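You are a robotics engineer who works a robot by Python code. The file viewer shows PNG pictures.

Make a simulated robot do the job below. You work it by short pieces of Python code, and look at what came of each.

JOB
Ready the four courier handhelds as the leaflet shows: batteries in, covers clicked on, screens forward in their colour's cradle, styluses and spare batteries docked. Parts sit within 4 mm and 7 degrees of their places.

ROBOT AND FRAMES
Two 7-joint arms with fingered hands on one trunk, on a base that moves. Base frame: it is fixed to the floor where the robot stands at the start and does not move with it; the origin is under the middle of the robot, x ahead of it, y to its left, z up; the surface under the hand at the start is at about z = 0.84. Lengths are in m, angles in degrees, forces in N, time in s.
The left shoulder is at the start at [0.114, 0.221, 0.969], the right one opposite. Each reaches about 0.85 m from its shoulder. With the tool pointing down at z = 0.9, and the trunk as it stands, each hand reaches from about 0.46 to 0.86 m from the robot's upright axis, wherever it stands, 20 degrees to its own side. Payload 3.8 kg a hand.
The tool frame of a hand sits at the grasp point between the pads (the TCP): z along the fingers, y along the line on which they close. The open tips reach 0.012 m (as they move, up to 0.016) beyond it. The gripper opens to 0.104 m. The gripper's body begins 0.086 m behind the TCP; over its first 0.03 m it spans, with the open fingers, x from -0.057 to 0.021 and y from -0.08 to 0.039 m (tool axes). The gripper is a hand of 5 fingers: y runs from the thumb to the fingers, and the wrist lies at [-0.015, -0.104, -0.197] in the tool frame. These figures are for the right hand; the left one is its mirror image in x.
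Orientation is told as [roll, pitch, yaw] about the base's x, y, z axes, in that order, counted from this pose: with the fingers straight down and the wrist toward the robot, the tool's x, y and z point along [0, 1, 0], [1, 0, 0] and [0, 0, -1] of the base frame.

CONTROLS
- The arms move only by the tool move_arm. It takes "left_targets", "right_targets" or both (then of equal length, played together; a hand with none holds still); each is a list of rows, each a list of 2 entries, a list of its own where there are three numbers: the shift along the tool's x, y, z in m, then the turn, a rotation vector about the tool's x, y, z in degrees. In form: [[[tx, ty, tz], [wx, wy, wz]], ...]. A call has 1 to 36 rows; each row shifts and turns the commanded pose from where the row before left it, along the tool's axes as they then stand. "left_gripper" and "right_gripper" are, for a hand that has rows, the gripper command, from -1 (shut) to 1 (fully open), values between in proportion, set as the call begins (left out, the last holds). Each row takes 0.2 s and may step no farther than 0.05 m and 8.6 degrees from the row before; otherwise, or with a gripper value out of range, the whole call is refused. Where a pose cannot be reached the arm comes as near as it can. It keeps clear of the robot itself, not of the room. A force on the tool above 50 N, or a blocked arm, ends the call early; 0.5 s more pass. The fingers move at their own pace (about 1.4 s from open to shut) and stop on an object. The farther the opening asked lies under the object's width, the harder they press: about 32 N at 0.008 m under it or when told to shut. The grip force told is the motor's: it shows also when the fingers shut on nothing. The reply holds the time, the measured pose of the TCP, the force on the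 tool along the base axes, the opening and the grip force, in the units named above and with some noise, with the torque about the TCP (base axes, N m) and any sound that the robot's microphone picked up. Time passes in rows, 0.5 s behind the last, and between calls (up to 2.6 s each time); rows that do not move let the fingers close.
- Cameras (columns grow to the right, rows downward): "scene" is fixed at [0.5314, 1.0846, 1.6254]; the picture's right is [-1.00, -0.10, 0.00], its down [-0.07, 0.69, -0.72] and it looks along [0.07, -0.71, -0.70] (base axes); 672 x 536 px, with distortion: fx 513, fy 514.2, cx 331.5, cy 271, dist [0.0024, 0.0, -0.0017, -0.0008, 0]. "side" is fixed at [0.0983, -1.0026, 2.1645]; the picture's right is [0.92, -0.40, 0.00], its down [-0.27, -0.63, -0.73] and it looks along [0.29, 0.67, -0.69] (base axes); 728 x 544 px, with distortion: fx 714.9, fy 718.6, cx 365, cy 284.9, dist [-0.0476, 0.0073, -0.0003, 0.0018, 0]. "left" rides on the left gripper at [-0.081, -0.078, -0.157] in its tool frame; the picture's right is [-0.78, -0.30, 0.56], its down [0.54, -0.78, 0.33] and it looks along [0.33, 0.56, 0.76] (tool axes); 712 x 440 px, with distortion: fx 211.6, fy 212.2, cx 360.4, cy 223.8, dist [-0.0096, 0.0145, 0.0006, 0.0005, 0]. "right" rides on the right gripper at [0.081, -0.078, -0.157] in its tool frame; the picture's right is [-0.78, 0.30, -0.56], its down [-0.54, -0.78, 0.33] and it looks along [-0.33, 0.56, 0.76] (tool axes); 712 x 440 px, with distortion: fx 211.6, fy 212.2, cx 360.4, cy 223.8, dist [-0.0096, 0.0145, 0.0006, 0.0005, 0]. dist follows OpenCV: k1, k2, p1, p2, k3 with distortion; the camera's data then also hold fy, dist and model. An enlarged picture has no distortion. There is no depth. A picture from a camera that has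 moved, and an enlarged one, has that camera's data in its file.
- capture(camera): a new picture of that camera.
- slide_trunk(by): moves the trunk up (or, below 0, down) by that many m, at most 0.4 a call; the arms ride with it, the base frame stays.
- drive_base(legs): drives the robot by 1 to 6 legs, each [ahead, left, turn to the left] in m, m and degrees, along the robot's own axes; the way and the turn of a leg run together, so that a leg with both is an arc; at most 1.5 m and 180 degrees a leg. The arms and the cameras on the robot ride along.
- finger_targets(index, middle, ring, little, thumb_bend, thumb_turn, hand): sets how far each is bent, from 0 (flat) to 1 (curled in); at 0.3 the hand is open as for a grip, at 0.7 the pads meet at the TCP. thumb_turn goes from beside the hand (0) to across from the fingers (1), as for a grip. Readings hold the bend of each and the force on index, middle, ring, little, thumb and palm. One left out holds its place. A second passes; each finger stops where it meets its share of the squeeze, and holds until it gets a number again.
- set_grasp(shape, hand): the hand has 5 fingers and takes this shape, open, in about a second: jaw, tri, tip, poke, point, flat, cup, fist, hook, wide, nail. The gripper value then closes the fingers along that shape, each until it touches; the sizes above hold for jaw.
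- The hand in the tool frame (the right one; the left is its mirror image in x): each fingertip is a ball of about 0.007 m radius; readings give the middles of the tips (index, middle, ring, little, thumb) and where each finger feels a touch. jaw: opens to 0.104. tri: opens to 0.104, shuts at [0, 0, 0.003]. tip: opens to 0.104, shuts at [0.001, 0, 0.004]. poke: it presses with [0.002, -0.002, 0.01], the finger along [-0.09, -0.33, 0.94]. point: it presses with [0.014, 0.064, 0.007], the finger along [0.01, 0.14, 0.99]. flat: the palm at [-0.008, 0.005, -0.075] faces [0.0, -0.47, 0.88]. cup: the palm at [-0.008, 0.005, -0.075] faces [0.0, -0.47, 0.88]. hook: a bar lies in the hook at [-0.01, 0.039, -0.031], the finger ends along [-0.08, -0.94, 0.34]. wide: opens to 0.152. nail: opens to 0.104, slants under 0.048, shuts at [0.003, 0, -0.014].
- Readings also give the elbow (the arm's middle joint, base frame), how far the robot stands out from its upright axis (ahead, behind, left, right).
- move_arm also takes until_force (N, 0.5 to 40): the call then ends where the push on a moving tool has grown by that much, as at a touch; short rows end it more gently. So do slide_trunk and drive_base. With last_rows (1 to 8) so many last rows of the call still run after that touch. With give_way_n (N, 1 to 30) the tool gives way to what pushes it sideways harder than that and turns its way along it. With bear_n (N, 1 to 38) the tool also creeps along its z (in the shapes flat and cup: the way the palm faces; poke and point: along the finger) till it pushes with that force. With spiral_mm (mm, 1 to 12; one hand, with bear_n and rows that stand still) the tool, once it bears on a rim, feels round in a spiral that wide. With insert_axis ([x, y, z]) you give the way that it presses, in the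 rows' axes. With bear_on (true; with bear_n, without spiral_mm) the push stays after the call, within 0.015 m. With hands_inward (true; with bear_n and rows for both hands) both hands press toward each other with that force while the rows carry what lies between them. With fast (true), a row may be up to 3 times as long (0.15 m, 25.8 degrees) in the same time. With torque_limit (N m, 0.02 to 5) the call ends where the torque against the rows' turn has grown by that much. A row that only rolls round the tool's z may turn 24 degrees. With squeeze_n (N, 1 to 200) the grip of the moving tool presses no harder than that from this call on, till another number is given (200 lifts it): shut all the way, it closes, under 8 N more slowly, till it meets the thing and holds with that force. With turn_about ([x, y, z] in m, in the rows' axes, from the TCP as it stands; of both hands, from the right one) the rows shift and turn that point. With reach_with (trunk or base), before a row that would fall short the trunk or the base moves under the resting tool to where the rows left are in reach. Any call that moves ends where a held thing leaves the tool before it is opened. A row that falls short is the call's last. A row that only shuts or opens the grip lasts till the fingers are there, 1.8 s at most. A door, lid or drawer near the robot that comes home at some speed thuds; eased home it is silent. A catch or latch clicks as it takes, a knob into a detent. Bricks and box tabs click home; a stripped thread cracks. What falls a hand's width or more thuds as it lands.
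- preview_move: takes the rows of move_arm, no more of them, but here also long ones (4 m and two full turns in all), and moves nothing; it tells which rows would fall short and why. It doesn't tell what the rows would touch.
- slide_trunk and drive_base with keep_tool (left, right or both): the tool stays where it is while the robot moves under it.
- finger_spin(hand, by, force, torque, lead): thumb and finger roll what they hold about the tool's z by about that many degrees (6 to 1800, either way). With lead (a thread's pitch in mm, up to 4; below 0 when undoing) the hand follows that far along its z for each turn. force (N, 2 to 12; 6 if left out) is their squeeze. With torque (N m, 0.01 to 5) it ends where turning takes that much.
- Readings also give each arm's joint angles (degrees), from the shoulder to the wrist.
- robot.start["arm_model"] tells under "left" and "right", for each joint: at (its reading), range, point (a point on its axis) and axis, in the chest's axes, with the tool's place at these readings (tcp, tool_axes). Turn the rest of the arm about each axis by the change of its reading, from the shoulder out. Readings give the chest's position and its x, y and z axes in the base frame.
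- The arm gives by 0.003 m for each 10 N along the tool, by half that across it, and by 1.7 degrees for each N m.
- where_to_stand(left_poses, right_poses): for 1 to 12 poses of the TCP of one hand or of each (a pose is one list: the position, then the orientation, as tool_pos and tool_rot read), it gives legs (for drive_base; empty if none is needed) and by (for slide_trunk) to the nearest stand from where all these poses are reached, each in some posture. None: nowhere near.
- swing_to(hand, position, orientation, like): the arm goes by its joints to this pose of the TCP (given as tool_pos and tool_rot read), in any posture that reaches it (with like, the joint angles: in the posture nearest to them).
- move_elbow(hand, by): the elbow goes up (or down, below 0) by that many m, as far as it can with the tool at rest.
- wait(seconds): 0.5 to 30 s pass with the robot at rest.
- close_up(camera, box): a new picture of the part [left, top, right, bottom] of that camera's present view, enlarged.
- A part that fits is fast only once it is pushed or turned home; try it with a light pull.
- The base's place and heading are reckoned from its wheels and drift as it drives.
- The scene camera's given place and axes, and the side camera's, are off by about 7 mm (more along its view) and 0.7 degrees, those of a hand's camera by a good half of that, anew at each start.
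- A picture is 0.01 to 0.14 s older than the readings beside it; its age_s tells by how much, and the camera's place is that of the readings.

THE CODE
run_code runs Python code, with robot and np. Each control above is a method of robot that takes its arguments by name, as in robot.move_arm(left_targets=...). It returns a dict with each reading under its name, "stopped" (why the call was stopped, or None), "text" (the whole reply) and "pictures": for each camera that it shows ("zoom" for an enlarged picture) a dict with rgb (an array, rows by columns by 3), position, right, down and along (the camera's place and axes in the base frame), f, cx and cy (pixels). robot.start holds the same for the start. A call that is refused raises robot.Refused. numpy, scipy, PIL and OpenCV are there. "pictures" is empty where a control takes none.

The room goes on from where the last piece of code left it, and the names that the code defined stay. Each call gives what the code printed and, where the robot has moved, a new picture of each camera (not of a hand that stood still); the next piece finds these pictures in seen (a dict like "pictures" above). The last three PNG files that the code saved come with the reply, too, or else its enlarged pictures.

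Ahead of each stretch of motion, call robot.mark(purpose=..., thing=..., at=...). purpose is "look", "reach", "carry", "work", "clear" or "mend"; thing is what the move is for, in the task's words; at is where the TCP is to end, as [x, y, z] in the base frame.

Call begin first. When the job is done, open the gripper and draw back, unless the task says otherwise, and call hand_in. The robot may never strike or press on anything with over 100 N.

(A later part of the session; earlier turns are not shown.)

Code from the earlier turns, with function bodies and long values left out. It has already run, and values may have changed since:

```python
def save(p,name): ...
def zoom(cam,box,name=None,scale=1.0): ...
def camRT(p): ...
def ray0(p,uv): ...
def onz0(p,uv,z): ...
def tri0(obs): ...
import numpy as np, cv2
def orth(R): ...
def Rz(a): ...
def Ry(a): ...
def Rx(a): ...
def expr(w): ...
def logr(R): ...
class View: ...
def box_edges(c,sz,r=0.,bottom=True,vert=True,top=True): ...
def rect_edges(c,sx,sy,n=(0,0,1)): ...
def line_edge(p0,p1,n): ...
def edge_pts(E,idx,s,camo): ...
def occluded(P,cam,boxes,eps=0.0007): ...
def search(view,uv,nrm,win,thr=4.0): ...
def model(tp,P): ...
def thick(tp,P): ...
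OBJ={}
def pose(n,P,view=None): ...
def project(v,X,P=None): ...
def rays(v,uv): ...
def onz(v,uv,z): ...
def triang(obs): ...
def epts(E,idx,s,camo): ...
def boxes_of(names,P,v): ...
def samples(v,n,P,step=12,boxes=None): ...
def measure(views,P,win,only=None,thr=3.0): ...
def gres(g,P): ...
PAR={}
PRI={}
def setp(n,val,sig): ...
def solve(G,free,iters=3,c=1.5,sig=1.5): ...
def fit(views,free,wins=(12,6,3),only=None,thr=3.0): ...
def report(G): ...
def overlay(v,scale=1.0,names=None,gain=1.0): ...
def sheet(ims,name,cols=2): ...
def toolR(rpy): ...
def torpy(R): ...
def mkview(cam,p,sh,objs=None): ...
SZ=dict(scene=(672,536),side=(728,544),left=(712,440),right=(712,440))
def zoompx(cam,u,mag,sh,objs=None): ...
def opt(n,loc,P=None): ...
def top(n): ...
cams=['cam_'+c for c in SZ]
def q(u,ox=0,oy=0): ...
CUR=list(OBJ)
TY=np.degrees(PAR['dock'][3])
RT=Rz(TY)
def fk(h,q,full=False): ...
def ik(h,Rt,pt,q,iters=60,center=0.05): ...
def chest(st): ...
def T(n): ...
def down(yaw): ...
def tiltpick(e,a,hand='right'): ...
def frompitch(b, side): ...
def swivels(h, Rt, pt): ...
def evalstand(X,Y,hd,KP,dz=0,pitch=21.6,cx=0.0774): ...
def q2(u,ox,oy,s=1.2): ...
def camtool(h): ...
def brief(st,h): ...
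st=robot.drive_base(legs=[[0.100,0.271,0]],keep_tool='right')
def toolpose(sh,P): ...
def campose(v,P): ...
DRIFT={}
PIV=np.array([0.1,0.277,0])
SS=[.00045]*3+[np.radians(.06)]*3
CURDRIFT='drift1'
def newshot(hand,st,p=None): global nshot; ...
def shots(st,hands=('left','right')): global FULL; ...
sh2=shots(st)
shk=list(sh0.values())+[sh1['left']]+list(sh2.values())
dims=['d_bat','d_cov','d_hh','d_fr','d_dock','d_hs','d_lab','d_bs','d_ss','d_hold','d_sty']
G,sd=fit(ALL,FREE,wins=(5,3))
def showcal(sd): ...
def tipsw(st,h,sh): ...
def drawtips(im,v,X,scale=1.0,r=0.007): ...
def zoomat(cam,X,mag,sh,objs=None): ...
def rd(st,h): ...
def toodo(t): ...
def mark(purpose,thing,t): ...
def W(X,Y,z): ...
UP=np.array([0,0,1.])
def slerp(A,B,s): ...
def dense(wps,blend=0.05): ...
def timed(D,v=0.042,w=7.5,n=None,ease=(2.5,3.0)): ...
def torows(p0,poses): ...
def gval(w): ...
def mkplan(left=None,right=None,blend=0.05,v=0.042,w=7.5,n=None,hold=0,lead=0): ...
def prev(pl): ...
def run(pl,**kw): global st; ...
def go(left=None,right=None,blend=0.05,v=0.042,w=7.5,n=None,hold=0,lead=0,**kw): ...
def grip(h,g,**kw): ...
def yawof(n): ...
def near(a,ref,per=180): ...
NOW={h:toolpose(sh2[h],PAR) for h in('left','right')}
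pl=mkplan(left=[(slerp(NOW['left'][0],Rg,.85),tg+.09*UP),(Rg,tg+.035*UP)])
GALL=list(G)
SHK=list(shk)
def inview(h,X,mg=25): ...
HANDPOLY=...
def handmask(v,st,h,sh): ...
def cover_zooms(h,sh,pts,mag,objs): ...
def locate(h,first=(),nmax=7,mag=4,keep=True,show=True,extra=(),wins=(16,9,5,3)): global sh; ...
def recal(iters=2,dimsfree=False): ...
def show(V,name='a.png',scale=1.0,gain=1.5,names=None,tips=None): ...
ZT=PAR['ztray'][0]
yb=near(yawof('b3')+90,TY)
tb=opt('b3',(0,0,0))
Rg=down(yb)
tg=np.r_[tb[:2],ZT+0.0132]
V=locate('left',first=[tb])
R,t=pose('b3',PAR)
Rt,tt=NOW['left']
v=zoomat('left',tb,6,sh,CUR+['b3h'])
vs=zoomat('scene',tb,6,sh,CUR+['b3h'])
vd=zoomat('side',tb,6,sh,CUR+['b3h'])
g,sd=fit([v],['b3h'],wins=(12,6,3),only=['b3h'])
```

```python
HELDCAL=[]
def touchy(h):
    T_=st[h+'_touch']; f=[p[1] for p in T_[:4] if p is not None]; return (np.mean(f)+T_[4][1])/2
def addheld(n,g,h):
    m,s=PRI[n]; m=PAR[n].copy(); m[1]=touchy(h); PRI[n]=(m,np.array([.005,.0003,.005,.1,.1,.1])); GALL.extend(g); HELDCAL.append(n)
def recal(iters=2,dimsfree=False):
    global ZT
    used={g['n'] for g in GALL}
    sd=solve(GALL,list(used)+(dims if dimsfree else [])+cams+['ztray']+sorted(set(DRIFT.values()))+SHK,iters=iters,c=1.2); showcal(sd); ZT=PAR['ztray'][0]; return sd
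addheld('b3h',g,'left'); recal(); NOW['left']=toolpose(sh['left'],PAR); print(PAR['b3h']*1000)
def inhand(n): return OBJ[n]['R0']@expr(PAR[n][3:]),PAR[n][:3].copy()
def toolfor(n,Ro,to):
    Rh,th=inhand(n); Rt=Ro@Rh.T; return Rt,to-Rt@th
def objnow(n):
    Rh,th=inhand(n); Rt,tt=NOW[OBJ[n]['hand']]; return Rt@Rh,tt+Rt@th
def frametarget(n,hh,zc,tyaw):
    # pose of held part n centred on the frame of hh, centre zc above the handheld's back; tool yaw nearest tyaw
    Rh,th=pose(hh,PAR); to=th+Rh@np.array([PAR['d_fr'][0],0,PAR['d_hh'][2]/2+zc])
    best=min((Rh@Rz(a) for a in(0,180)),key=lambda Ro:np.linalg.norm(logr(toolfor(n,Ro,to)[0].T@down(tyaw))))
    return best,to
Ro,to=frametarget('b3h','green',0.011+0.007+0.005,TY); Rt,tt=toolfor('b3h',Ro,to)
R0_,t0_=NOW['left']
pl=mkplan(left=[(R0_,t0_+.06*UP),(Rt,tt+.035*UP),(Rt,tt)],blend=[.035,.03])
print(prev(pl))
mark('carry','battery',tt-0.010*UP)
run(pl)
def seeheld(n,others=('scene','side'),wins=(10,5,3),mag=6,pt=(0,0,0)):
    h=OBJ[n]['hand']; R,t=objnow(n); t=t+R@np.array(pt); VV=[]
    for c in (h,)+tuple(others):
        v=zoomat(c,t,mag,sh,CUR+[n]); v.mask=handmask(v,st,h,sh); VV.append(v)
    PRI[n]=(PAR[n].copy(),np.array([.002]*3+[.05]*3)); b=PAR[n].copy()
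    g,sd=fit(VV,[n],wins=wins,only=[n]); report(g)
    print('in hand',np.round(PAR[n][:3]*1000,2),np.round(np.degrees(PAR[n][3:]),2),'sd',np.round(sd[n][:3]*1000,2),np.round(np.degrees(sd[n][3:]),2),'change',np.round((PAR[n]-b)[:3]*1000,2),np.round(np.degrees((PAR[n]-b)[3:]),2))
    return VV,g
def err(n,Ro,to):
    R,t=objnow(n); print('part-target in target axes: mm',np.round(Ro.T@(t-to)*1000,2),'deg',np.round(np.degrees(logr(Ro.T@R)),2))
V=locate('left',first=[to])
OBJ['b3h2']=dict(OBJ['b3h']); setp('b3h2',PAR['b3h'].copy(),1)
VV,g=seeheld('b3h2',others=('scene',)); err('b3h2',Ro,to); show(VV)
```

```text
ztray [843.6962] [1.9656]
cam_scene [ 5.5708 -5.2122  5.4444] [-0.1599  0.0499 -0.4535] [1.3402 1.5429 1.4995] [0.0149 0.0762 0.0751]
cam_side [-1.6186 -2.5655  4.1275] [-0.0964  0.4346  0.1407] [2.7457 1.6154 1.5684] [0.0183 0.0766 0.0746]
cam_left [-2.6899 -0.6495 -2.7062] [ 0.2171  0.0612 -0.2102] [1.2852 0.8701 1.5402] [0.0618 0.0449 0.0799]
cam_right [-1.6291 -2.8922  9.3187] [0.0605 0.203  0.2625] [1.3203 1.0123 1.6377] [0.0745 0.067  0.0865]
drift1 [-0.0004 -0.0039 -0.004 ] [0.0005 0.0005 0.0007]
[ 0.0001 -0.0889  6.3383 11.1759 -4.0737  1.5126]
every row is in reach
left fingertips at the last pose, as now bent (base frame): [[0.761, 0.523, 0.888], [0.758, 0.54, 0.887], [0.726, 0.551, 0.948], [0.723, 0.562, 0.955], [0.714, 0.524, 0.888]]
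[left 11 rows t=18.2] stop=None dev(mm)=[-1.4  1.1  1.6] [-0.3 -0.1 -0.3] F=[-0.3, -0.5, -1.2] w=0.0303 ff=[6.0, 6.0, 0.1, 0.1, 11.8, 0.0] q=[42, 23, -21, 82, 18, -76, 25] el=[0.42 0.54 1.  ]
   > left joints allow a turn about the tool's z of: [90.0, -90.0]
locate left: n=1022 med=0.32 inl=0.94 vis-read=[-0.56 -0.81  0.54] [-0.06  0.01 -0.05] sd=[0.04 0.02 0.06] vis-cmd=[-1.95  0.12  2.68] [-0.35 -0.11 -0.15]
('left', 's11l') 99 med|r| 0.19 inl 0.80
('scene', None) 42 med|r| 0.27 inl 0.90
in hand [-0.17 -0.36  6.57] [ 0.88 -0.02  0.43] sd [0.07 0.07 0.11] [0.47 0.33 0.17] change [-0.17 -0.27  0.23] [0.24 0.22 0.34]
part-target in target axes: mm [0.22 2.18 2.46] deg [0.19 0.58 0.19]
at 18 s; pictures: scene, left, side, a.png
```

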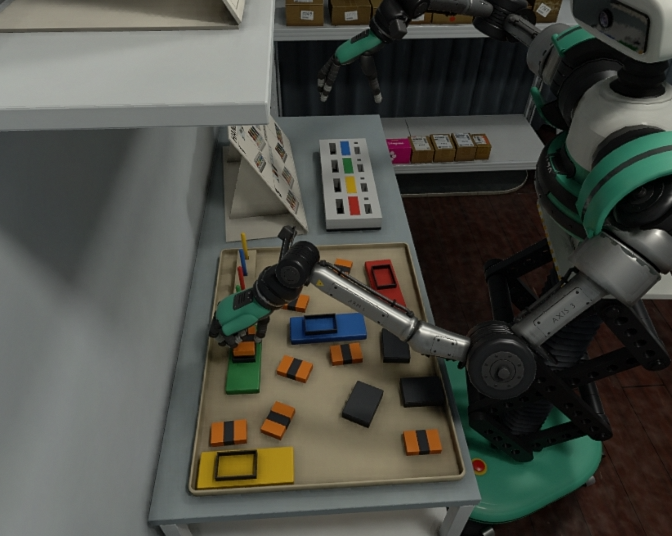

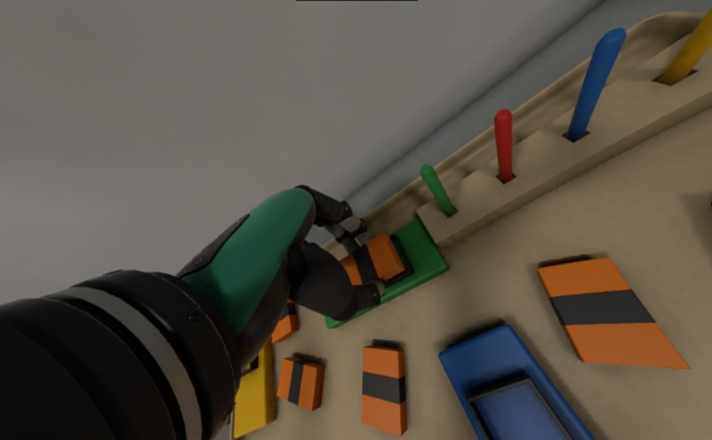

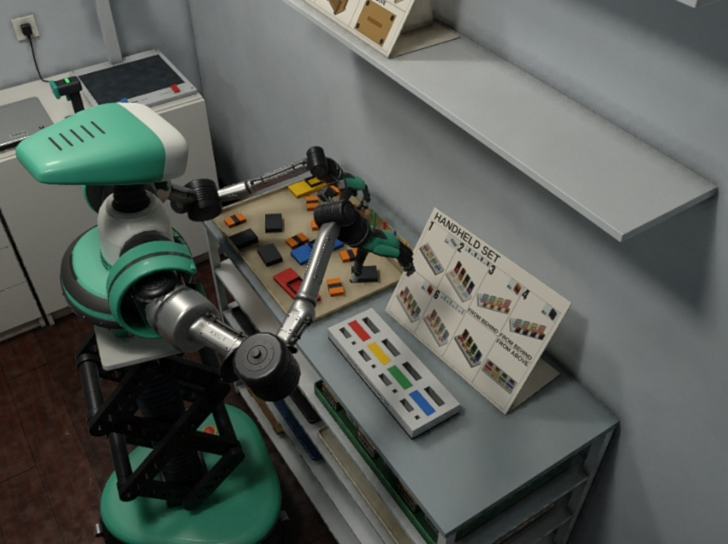

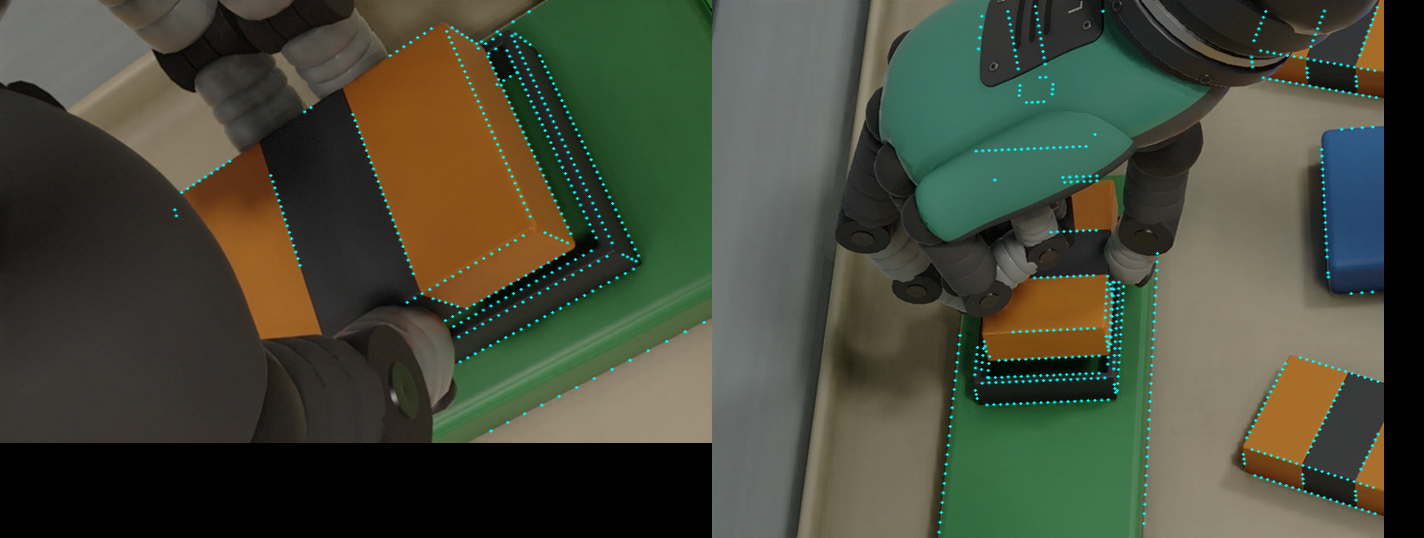

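```python
Ro,to=frametarget('b3h2','green',0.011+0.007+0.002,TY)
go(left=[toolfor('b3h2',Ro,to)],n=2,hold=1)
V=locate('left',first=[to])
VV,g=seeheld('b3h2',others=('scene',)); err('b3h2',Ro,to); show(VV)
```

```text
[left 3 rows t=18.9] stop=None dev(mm)=[-0.   0.8 -1.5] [0.1 0.  0.1] F=[-0.3, -0.2, -0.5] w=0.0303 ff=[6.0, 6.0, 0.0, 0.0, 12.0, 0.1] q=[42, 23, -22, 81, 17, -75, 25] el=[0.41 0.54 1.  ]
   > left joints allow a turn about the tool's z of: [80.0, -90.0]
locate left: n=992 med=0.35 inl=0.93 vis-read=[ 0.34 -0.76  0.28] [-0.09  0.01 -0.12] sd=[0.03 0.02 0.06] vis-cmd=[ 0.98 -0.33 -1.09] [ 0.13 -0.04  0.21]
('left', 's13l') 97 med|r| 0.11 inl 0.89
('scene', None) 41 med|r| 0.33 inl 0.80
in hand [-0.33 -0.6   6.2 ] [ 1.22 -0.16  0.62] sd [0.06 0.07 0.11] [0.45 0.33 0.16] change [-0.16 -0.23 -0.37] [ 0.34 -0.14  0.2 ]
part-target in target axes: mm [-0.62 -0.69 -0.73] deg [ 0.28 -0.26  0.41]
at 19 s; pictures: scene, left, side, a.png
```

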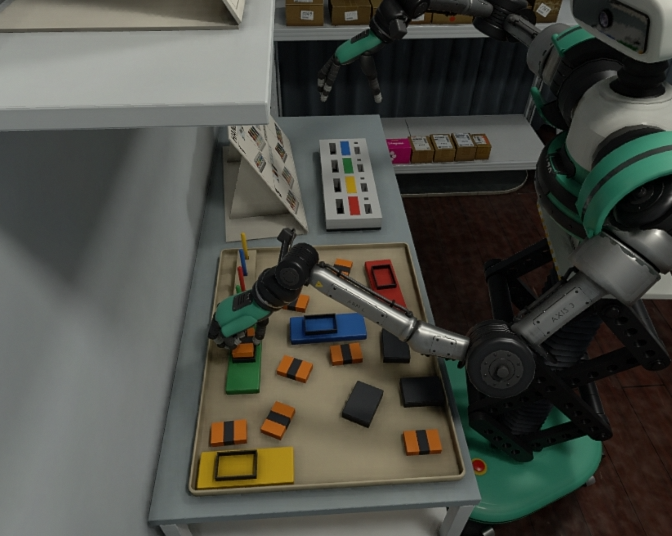

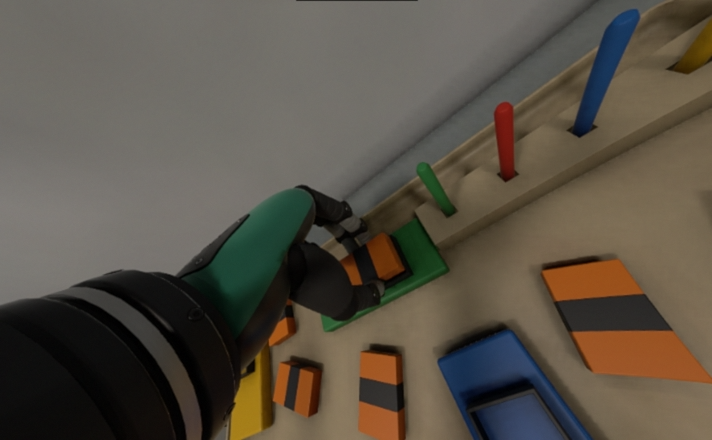

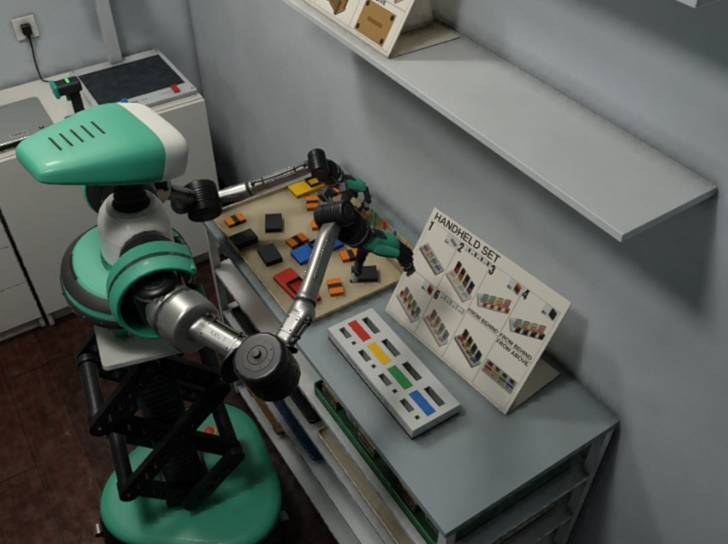

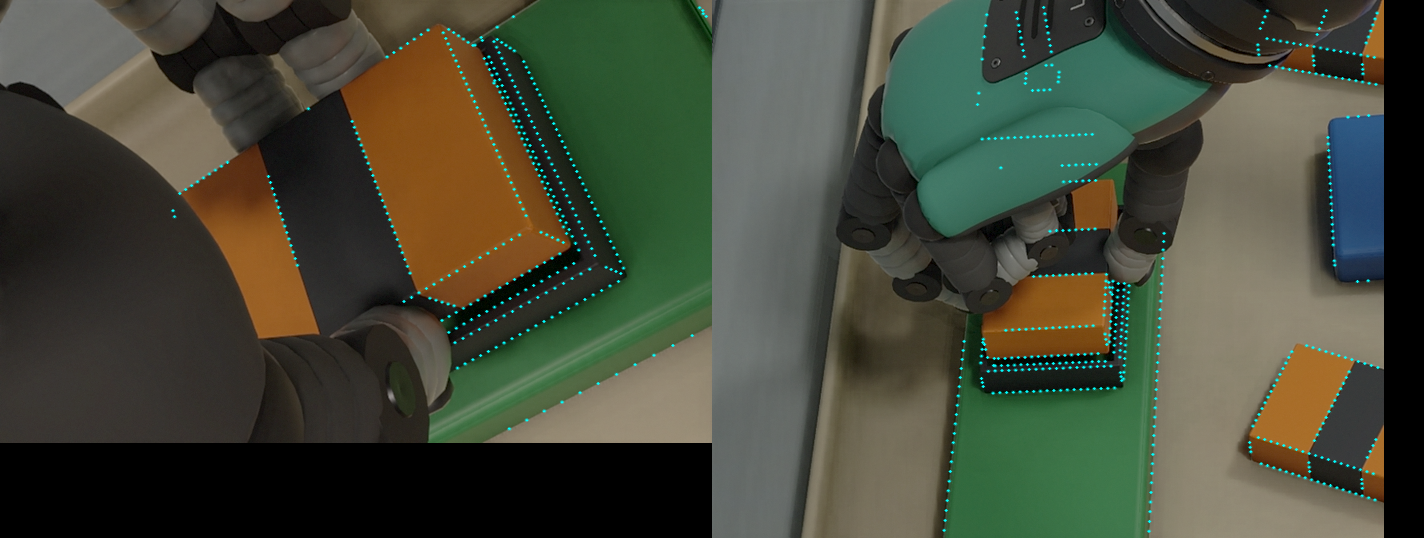

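```python
Ro,to=frametarget('b3h2','green',0.011+0.007+0.001,TY); Rt,tt=toolfor('b3h2',Ro,to)
run({'left':[(Rt,tt),(Rt,tt),(Rt,tt-.0015*UP),(Rt,tt-.003*UP),(Rt,tt-.0045*UP),(Rt,tt-.0045*UP)]},until_force=5)
V=locate('left',first=[to],keep=False)
VV,g=seeheld('b3h2',others=('scene',)); err('b3h2',Ro,to); show(VV); print(st['left_touch'])
```

```text
[left 6 rows t=20.3] stop=None dev(mm)=[ 0.8 -0.2 -0.2] [ 0.2  0.  -0.1] F=[0.0, -0.3, 1.0] w=0.0303 ff=[5.8, 6.5, 0.0, 0.0, 12.1, 0.0] q=[41, 23, -22, 81, 17, -74, 24] el=[0.41 0.54 0.99]
   > left joints allow a turn about the tool's z of: [80.0, -90.0]
locate left: n=957 med=0.40 inl=0.91 vis-read=[-0.32 -0.04  0.29] [-0.12  0.01  0.02] sd=[0.03 0.02 0.06] vis-cmd=[-0.14  0.36  0.97] [ 0.06 -0.17  0.06]
('left', 's15l') 100 med|r| 0.31 inl 0.72
('scene', None) 32 med|r| 0.44 inl 0.94
in hand [-0.07 -0.37  6.69] [ 1.73 -0.55  1.01] sd [0.07 0.08 0.14] [0.6  0.35 0.19] change [0.25 0.22 0.49] [ 0.5  -0.4   0.39]
part-target in target axes: mm [ 0.32 -0.95 -4.26] deg [ 0.3  -0.66  0.31]
[[-0.0097, 0.0168, 0.0042], [0.0091, 0.0167, 0.005], None, None, [-0.0015, -0.0197, 0.0032]]
at 20 s; pictures: scene, left, side, a.png
```

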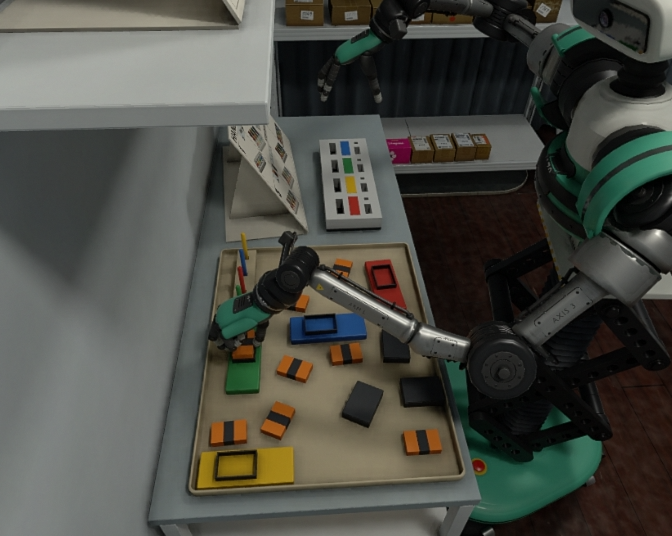

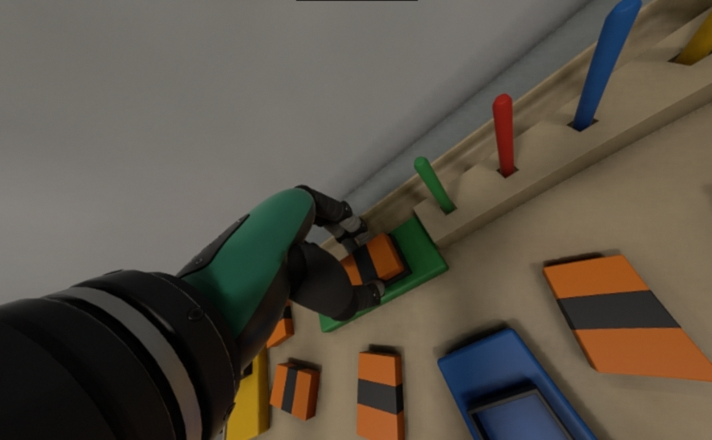

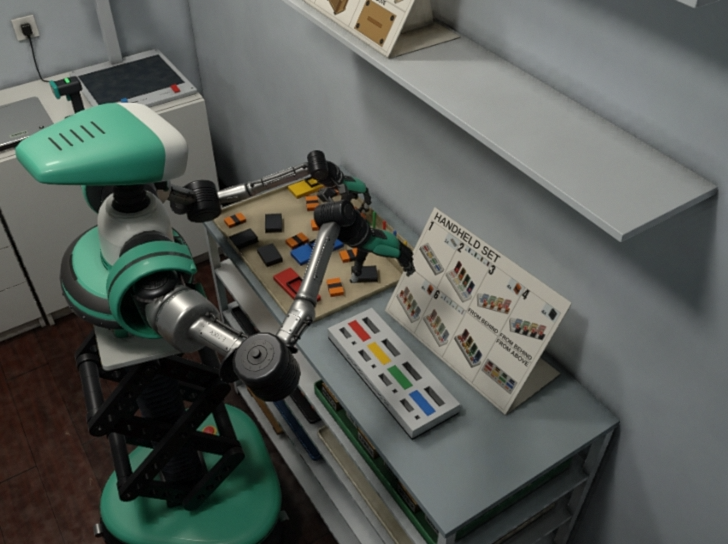

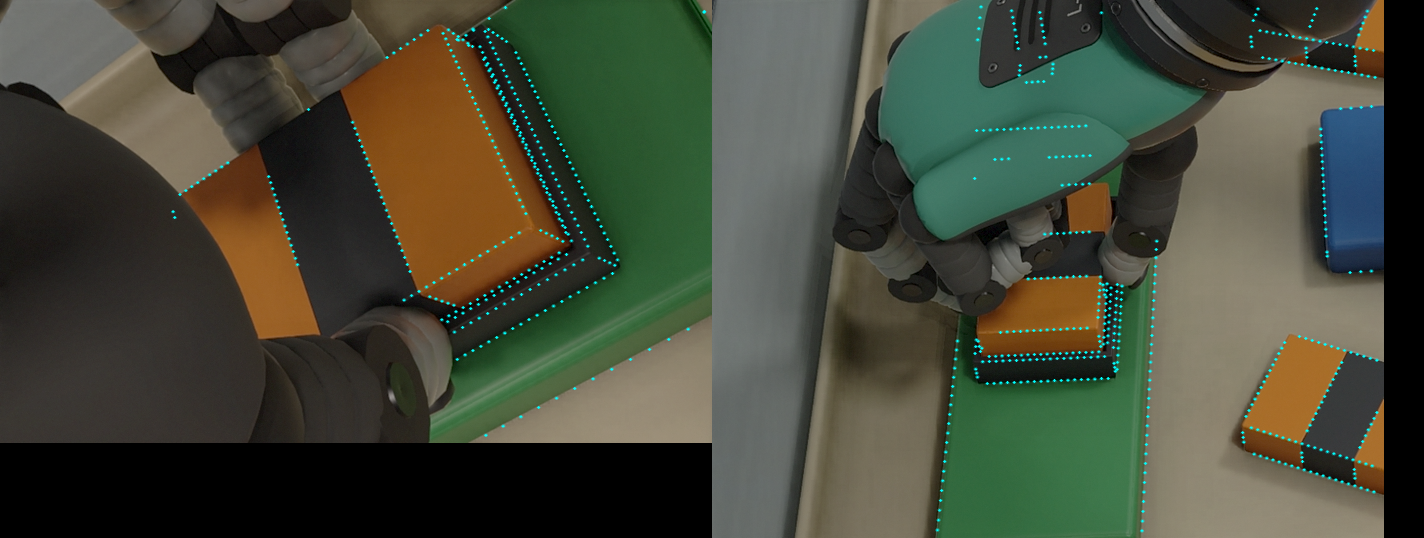

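```python
def pickpose(n,tyaw,ends=False,h=0.0098):
    y=near(yawof(n)+(0 if ends else 90),tyaw); t=opt(n,(0,0,0)); return down(y),np.r_[t[:2],ZT+h+0.0035]
mark('clear','battery',NOW['left'][1])
grip('left',gval(0.050))
Rg,tg=pickpose('b2',TY); R0_,t0_=NOW['left']
mark('reach','battery',tg)
go(left=[(R0_,t0_+.04*UP),(Rg,tg+.06*UP),(Rg,tg+.022*UP)],blend=.03,hold=1)
V=locate('left',first=['b2'])
def placed(n,hh):
    R,t=pose(hh,PAR); OBJ[n]=dict(tp='bat',mode='free',R0=R); setp(n,np.r_[opt(hh,(PAR['d_fr'][0],0,PAR['d_hh'][2]/2+.007)),0,0,0],[.003]*3+[.1]*3)
    VV=[zoomat(c,PAR[n][:3],6,sh,CUR+[n]) for c in('scene','side','left')]; b=PAR[n].copy()
    VV[2].mask=handmask(VV[2],st,'left',sh)
    g,sd=fit(VV,[n],wins=(10,5,3),only=[n]); report(g); print(n,'off its place: mm',np.round(R.T@(PAR[n][:3]-b[:3])*1000,2),'deg',np.round(np.degrees(PAR[n][3:]),2))
    CUR.append(n); return VV
VV=placed('bg','green'); show([VV[0],VV[2]])
```

```text
[left 1 rows t=22.0] stop=None dev(mm)=[ 0.3 -0.5 -1.2] [-0.1  0.2 -0.1] F=[0.8, 0.6, 0.3] w=0.0496 ff=[0.0, 0.0, 0.0, 0.0, 0.0, 0.1] q=[41, 23, -22, 81, 17, -74, 24] el=[0.41 0.54 0.99]
   > left joints allow a turn about the tool's z of: [80.0, -90.0]
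[left 9 rows t=24.0] stop=None dev(mm)=[-0.2  2.  -2.7] [-0.5 -0.  -0.1] F=[-0.6, 0.5, 0.0] w=0.0494 ff=[0.1, 0.0, 0.0, 0.1, 0.0, 0.0] q=[24, 42, -3, 89, 53, -70, -15] el=[0.34 0.64 1.  ]
   > left joints allow a turn about the tool's z of: [80.0, -160.0]
locate left: n=1349 med=0.40 inl=0.84 vis-read=[-0.05  0.12  0.37] [-0.03  0.05 -0.02] sd=[0.04 0.03 0.07] vis-cmd=[-0.23  1.06 -1.72] [-0.48 -0.1  -0.02]
('scene', None) 67 med|r| 0.40 inl 0.96
('side', None) 9 med|r| 0.51 inl 0.67
('left', 's17l') 101 med|r| 0.51 inl 0.81
bg off its place: mm [-0.35  0.38 -0.47] deg [ 0.48 -0.24 -0.3 ]
at 24 s; pictures: scene, left, side, a.png
```

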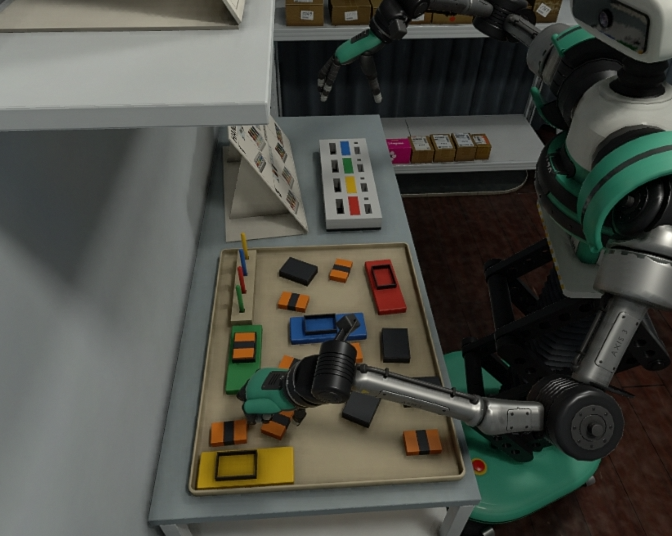

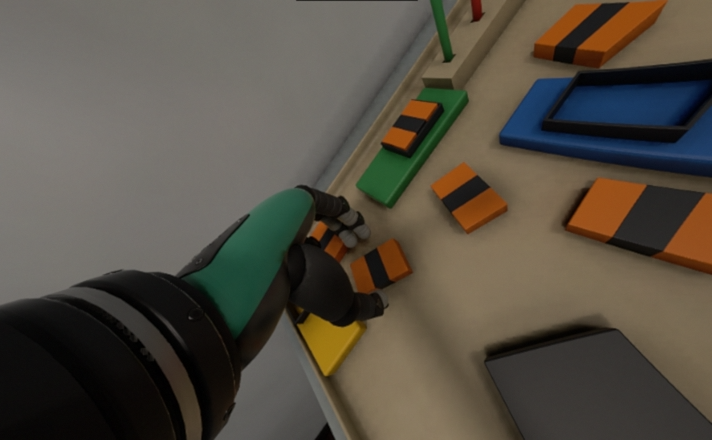

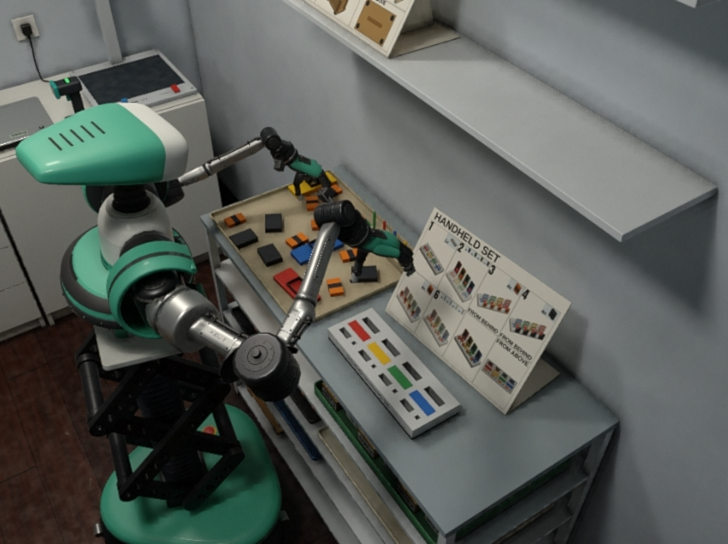

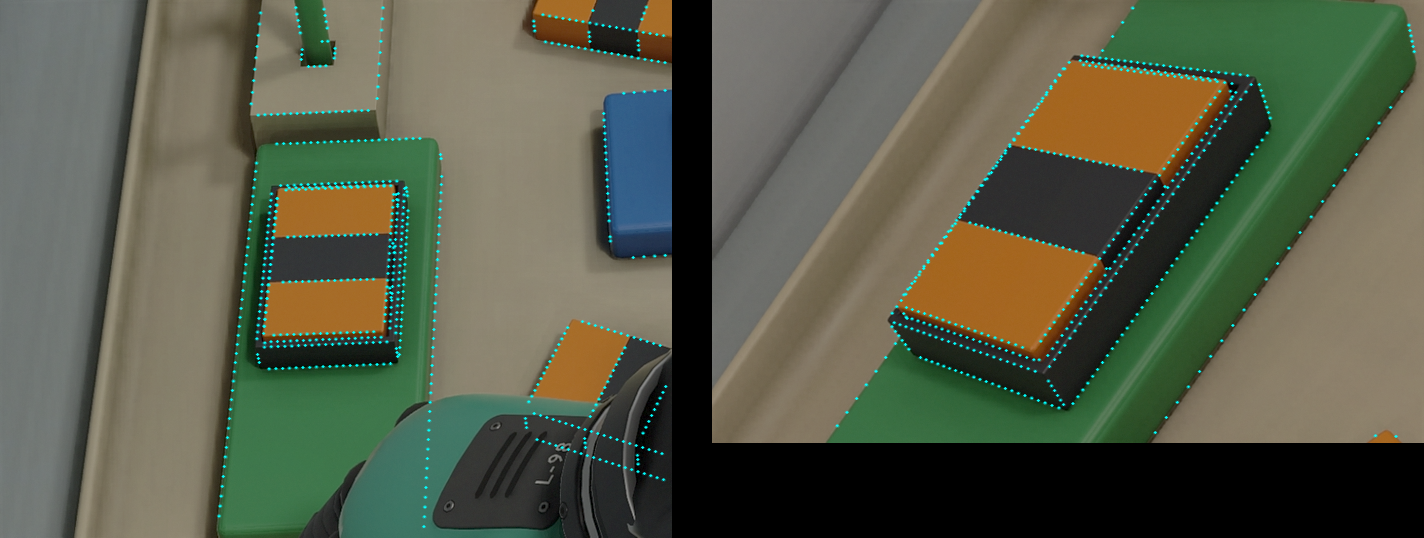

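```python
nfork=0
def fork(n):
    global nfork; nfork+=1; m=f'{n}#{nfork}'; OBJ[m]=dict(OBJ[n]); PAR[m]=PAR[n].copy(); PRI[m]=PRI[n]
    for g in GALL:
        if g['n']==n: g['n']=m
def refit(names,cams_=('scene','side'),wins=(8,4,3),quiet=False):
    VV=[]
    for n in names:
        fork(n); X=opt(n,(0.01,0,0))
        for c in cams_:
            if c in('left','right') and not inview(c,X): continue
            v=zoomat(c,X,6 if c in('scene','side') else 4,sh,CUR); v.mask=handmask(v,st,'left',sh)|handmask(v,st,'right',sh); VV.append(v)
    b={n:PAR[n].copy() for n in names}
    for n in names: PRI[n]=(PAR[n].copy(),np.array([.002,.002,.03]) if OBJ[n]['mode']=='tray' else np.array([.002]*3+[.03]*(len(PAR[n])-3)))
    g,sd=fit(VV,list(names),wins=wins,only=list(names))
    for n in names: print('refit',n,'change (mm, mrad)',np.round((PAR[n]-b[n])*1000,2),'sd',np.round(sd[n]*1000,2))
    return VV
def take(n,h,tp,hn):
    R,t=pose(n,PAR); Rt,tt=NOW[h]; OBJ[hn]=dict(tp=tp,mode='held',hand=h,R0=Rt.T@R); p=Rt.T@(t-tt); setp(hn,np.r_[p,0,0,0],[.003]*3+[.1]*3)
    if n in CUR: CUR.remove(n)
def carry_battery(hn,hh,tyaw,lift=.06,z=.005):
    Ro,to=frametarget(hn,hh,0.011+0.007+z,tyaw); Rt,tt=toolfor(hn,Ro,to); R0_,t0_=NOW['left']
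    pl=mkplan(left=[(R0_,t0_+lift*UP),(Rt,tt+.035*UP),(Rt,tt)],blend=[.035,.03],hold=2)
    p=prev(pl); print(p.split('\n')[0])
    if not p.startswith('every'): raise Exception('not in reach')
    mark('carry','battery',tt-(z+.003)*UP); run(pl)
    V=locate('left',first=[to]); VV,g=seeheld(hn,others=('scene',)); err(hn,Ro,to); return VV
refit(['green','bg'],('scene','left'))
go(left=[(Rg,tg)],v=0.016)
grip('left',-1); print(st['left_fingertips'])
take('b2','left','bat','b2h'); PAR['b2h'][1]=0
VV=carry_battery('b2h','red',TY); show(VV)
```

```text
refit green change (mm, mrad) [ 0.2   0.   -0.36] sd [0.03 0.04 0.97]
refit bg change (mm, mrad) [-0.02 -0.02  0.05 -1.67 -1.2  -0.1 ] sd [0.12 0.11 0.15 5.22 3.62 3.89]
[left 4 rows t=25.1] stop=None dev(mm)=[1.1 0.2 0. ] [-0.1  0.4  0.1] F=[-0.9, -0.7, -0.5] w=0.0494 ff=[0.0, 0.0, 0.0, 0.0, 0.1, 0.0] q=[24, 41, -4, 87, 52, -68, -16] el=[0.34 0.64 1.  ]
   > left joints allow a turn about the tool's z of: [80.0, -160.0]
[left 1 rows t=26.8] stop=None dev(mm)=[1.2 0.4 0.2] [0.  0.4 0.1] F=[-0.5, 0.6, 0.3] w=0.0296 ff=[6.9, 5.5, 0.0, 0.1, 12.4, 0.1] q=[24, 41, -4, 87, 52, -68, -16] el=[0.34 0.64 1.  ]
   > left joints allow a turn about the tool's z of: [80.0, -160.0]
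[[-0.0083, 0.0221, 0.0036], [0.0095, 0.0217, 0.0042], [0.0256, -0.0075, -0.061], [0.0358, -0.0072, -0.0671], [-0.0004, -0.0247, 0.003]]
every row is in reach
[left 16 rows t=30.2] stop=None dev(mm)=[ 1.1 -1.3 -0.9] [ 0.2  0.5 -0.1] F=[0.6, 0.3, -0.6] w=0.0296 ff=[6.8, 5.6, 0.0, 0.1, 12.4, 0.1] q=[21, 14, -48, 126, -12, -108, 58] el=[0.32 0.5  0.93]
   > left joints allow a turn about the tool's z of: [260.0, -30.0]
locate left: n=1196 med=0.27 inl=0.97 vis-read=[-1.22  0.41  0.16] [ 0.03 -0.03 -0.05] sd=[0.04 0.04 0.1 ] vis-cmd=[-0.37 -1.32  0.01] [ 0.17  0.44 -0.07]
('left', 's19l') 94 med|r| 0.17 inl 0.89
('scene', None) 28 med|r| 0.17 inl 0.79
in hand [ 0.44 -1.33  6.88] [ 0.18  0.55 -1.24] sd [0.08 0.08 0.14] [0.46 0.36 0.17] change [ 0.44 -1.33  0.62] [ 0.18  0.55 -1.24]
part-target in target axes: mm [-0.72  2.06 -0.59] deg [ 0.57  0.28 -1.31]
at 30 s; pictures: scene, left, side, a.png
```

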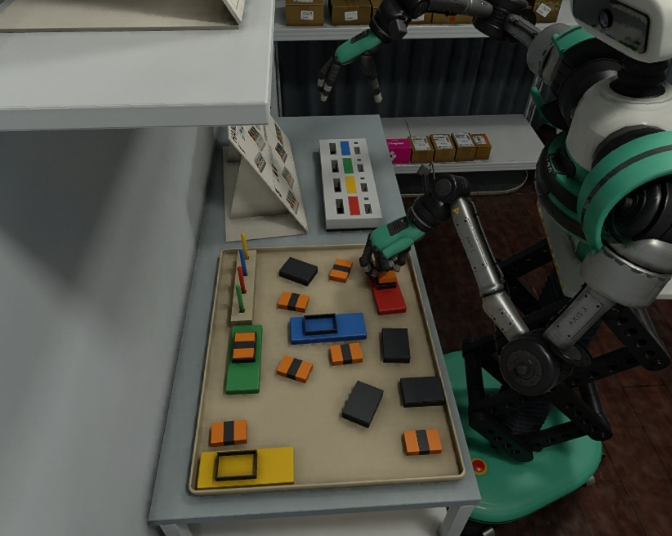

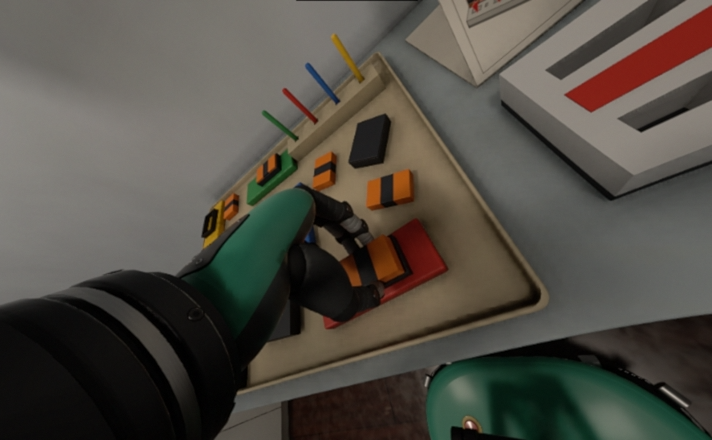

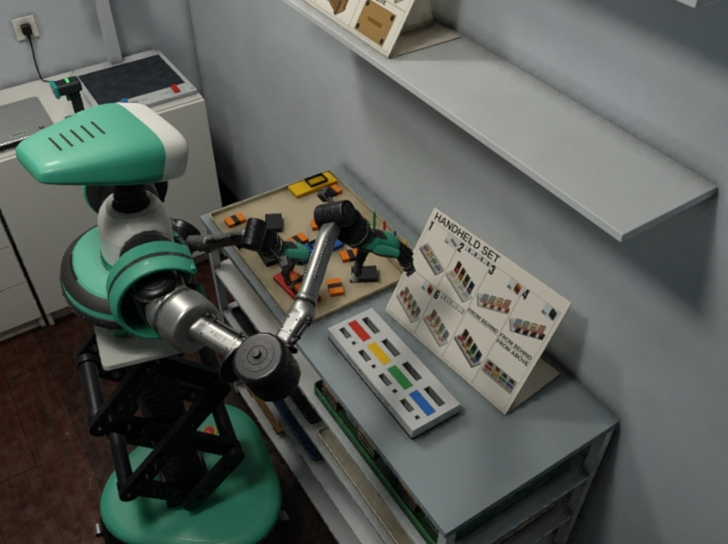

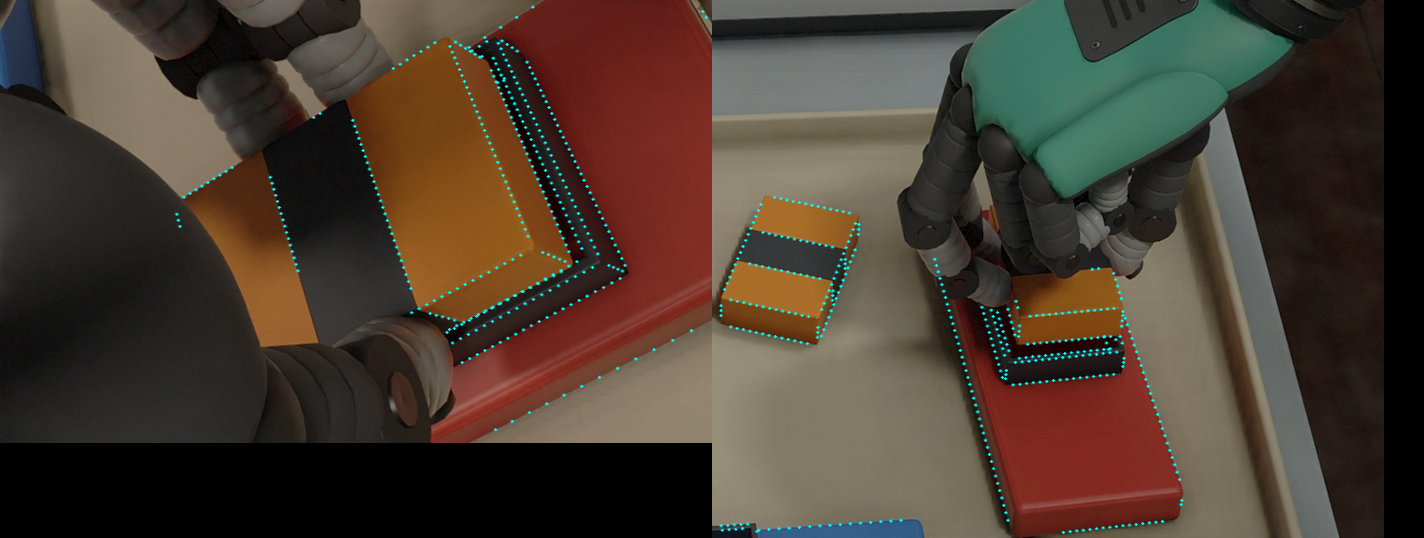

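```python
def insert_battery(hn,hh,tyaw):
    Ro,to=frametarget(hn,hh,0.011+0.007,tyaw); Rt,tt=toolfor(hn,Ro,to)
    run({'left':[(Rt,tt+z*UP) for z in(.0028,.0018,.001,0,-.0018,-.0036,-.0036)]},until_force=5)
    V=locate('left',first=[to],keep=False); VV,g=seeheld(hn,others=('scene',)); err(hn,Ro,to); return VV
VV=insert_battery('b2h','red',TY); show(VV)
```

```text
[left 7 rows t=31.8] stop=None dev(mm)=[ 1.   0.8 -0.4] [ 0.2 -0.3 -0.1] F=[-0.2, -0.3, -0.5] w=0.0296 ff=[6.7, 5.6, 0.1, 0.1, 12.9, 0.0] q=[20, 14, -49, 125, -14, -108, 59] el=[0.31 0.51 0.93]
   > left joints allow a turn about the tool's z of: [270.0, -30.0]
locate left: n=1185 med=0.32 inl=0.97 vis-read=[-0.59 -0.11  0.37] [ 0.06 -0.07 -0.06] sd=[0.04 0.04 0.1 ] vis-cmd=[-0.39 -0.46  0.95] [-0.06  0.04  0.06]
('left', 's21l') 97 med|r| 0.40 inl 0.80
('scene', None) 16 med|r| 0.84 inl 0.56
in hand [ 0.35 -1.49  6.72] [ 0.09  0.43 -0.98] sd [0.13 0.12 0.24] [0.5  0.42 0.2 ] change [-0.09 -0.16 -0.17] [-0.09 -0.12  0.26]
part-target in target axes: mm [ 0.09 -0.51 -2.9 ] deg [-0.35 -0.23  0.23]
at 32 s; pictures: scene, left, side, a.png
```

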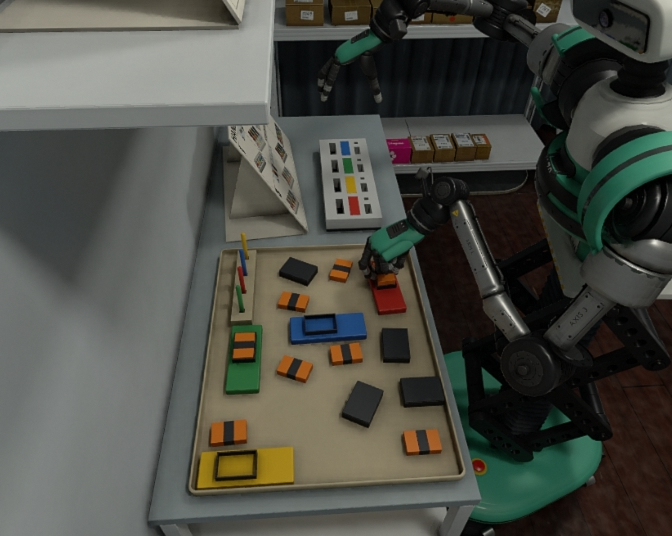

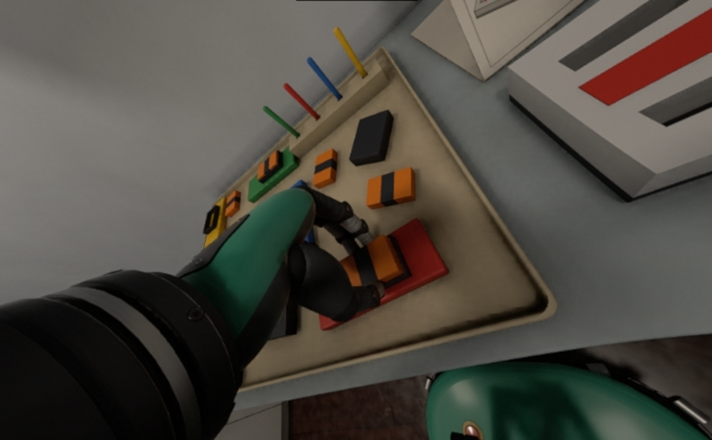

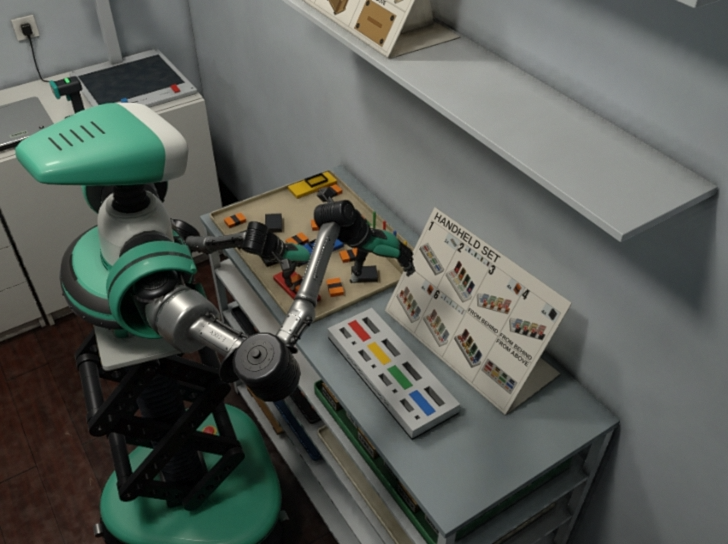

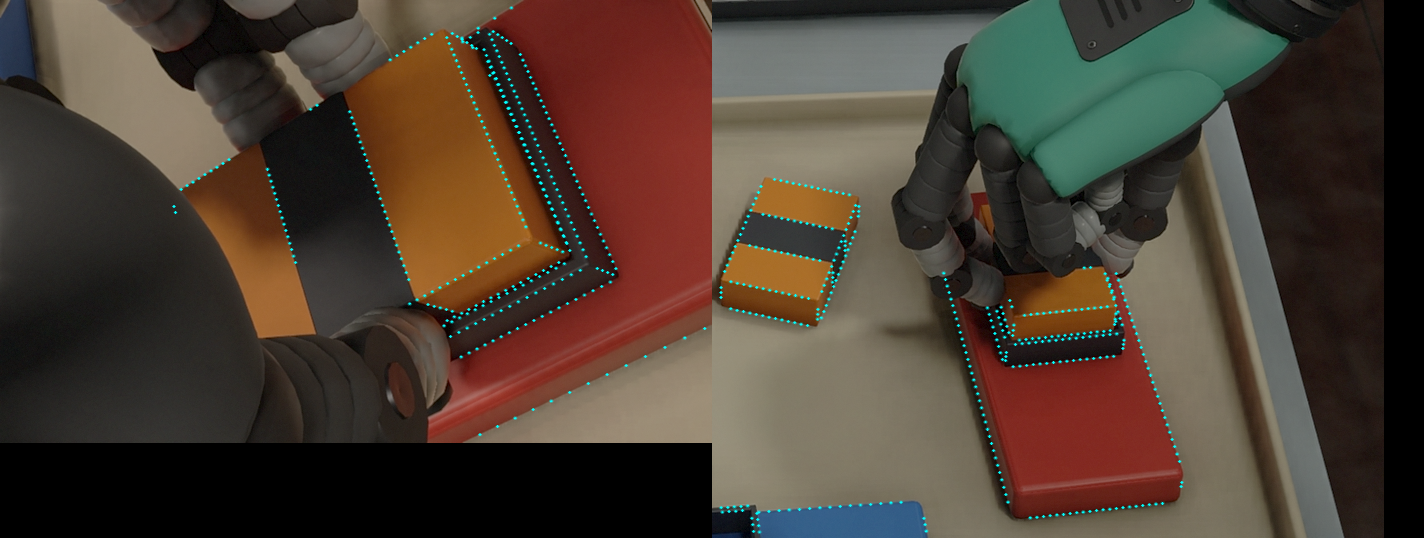

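```python
mark('clear','battery',NOW['left'][1])
grip('left',gval(0.048))
Rg,tg=pickpose('b4',TY,ends=True); R0_,t0_=NOW['left']
pl=mkplan(left=[(R0_,t0_+.045*UP),(Rg,W(.585,.42,ZT+.08)),(Rg,tg+.06*UP),(Rg,tg+.024*UP)],blend=[.03,.08,.03],hold=1)
p=prev(pl); print(p)
if p.startswith('every'):
    mark('reach','battery',tg); run(pl,left_gripper=gval(.069))
    V=locate('left',first=['b4']); VV=placed('br','red'); show([VV[0],V[0]],tips='left')
```

```text
[left 1 rows t=33.5] stop=None dev(mm)=[ 0.5  0.4 -1.3] [-0.  -0.1 -0.1] F=[-0.1, 0.2, -0.7] w=0.0474 ff=[0.0, 0.0, 0.0, 0.0, 0.1, 0.0] q=[20, 14, -49, 125, -14, -108, 59] el=[0.31 0.51 0.93]
   > left joints allow a turn about the tool's z of: [270.0, -30.0]
every row is in reach
left fingertips at the last pose, as now bent (base frame): [[0.447, 0.668, 0.875], [0.444, 0.685, 0.875], [0.403, 0.695, 0.935], [0.4, 0.706, 0.942], [0.383, 0.666, 0.876]]
[left 14 rows t=36.6] stop=None dev(mm)=[ 0.8 -0.3 -1.2] [-0.1  0.1  0. ] F=[-0.2, -0.1, 0.1] w=0.0705 ff=[0.1, 0.1, 0.0, 0.1, 0.0, 0.0] q=[-36, 29, 37, 139, 40, -71, 11] el=[0.1  0.65 1.  ]
   > left joints allow a turn about the tool's z of: [210.0, -110.0]
locate left: n=1679 med=0.31 inl=0.90 vis-read=[-0.53  0.04 -0.45] [ 0.05 -0.03 -0.02] sd=[0.06 0.05 0.11] vis-cmd=[ 0.19  0.07 -1.63] [-0.12  0.06  0.01]
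('scene', None) 49 med|r| 0.17 inl 0.98
('side', None) 33 med|r| 0.51 inl 0.76
br off its place: mm [ 0.41  0.05 -0.24] deg [ 0.24 -0.16 -0.5 ]
at 37 s; pictures: scene, left, side, a.png
```

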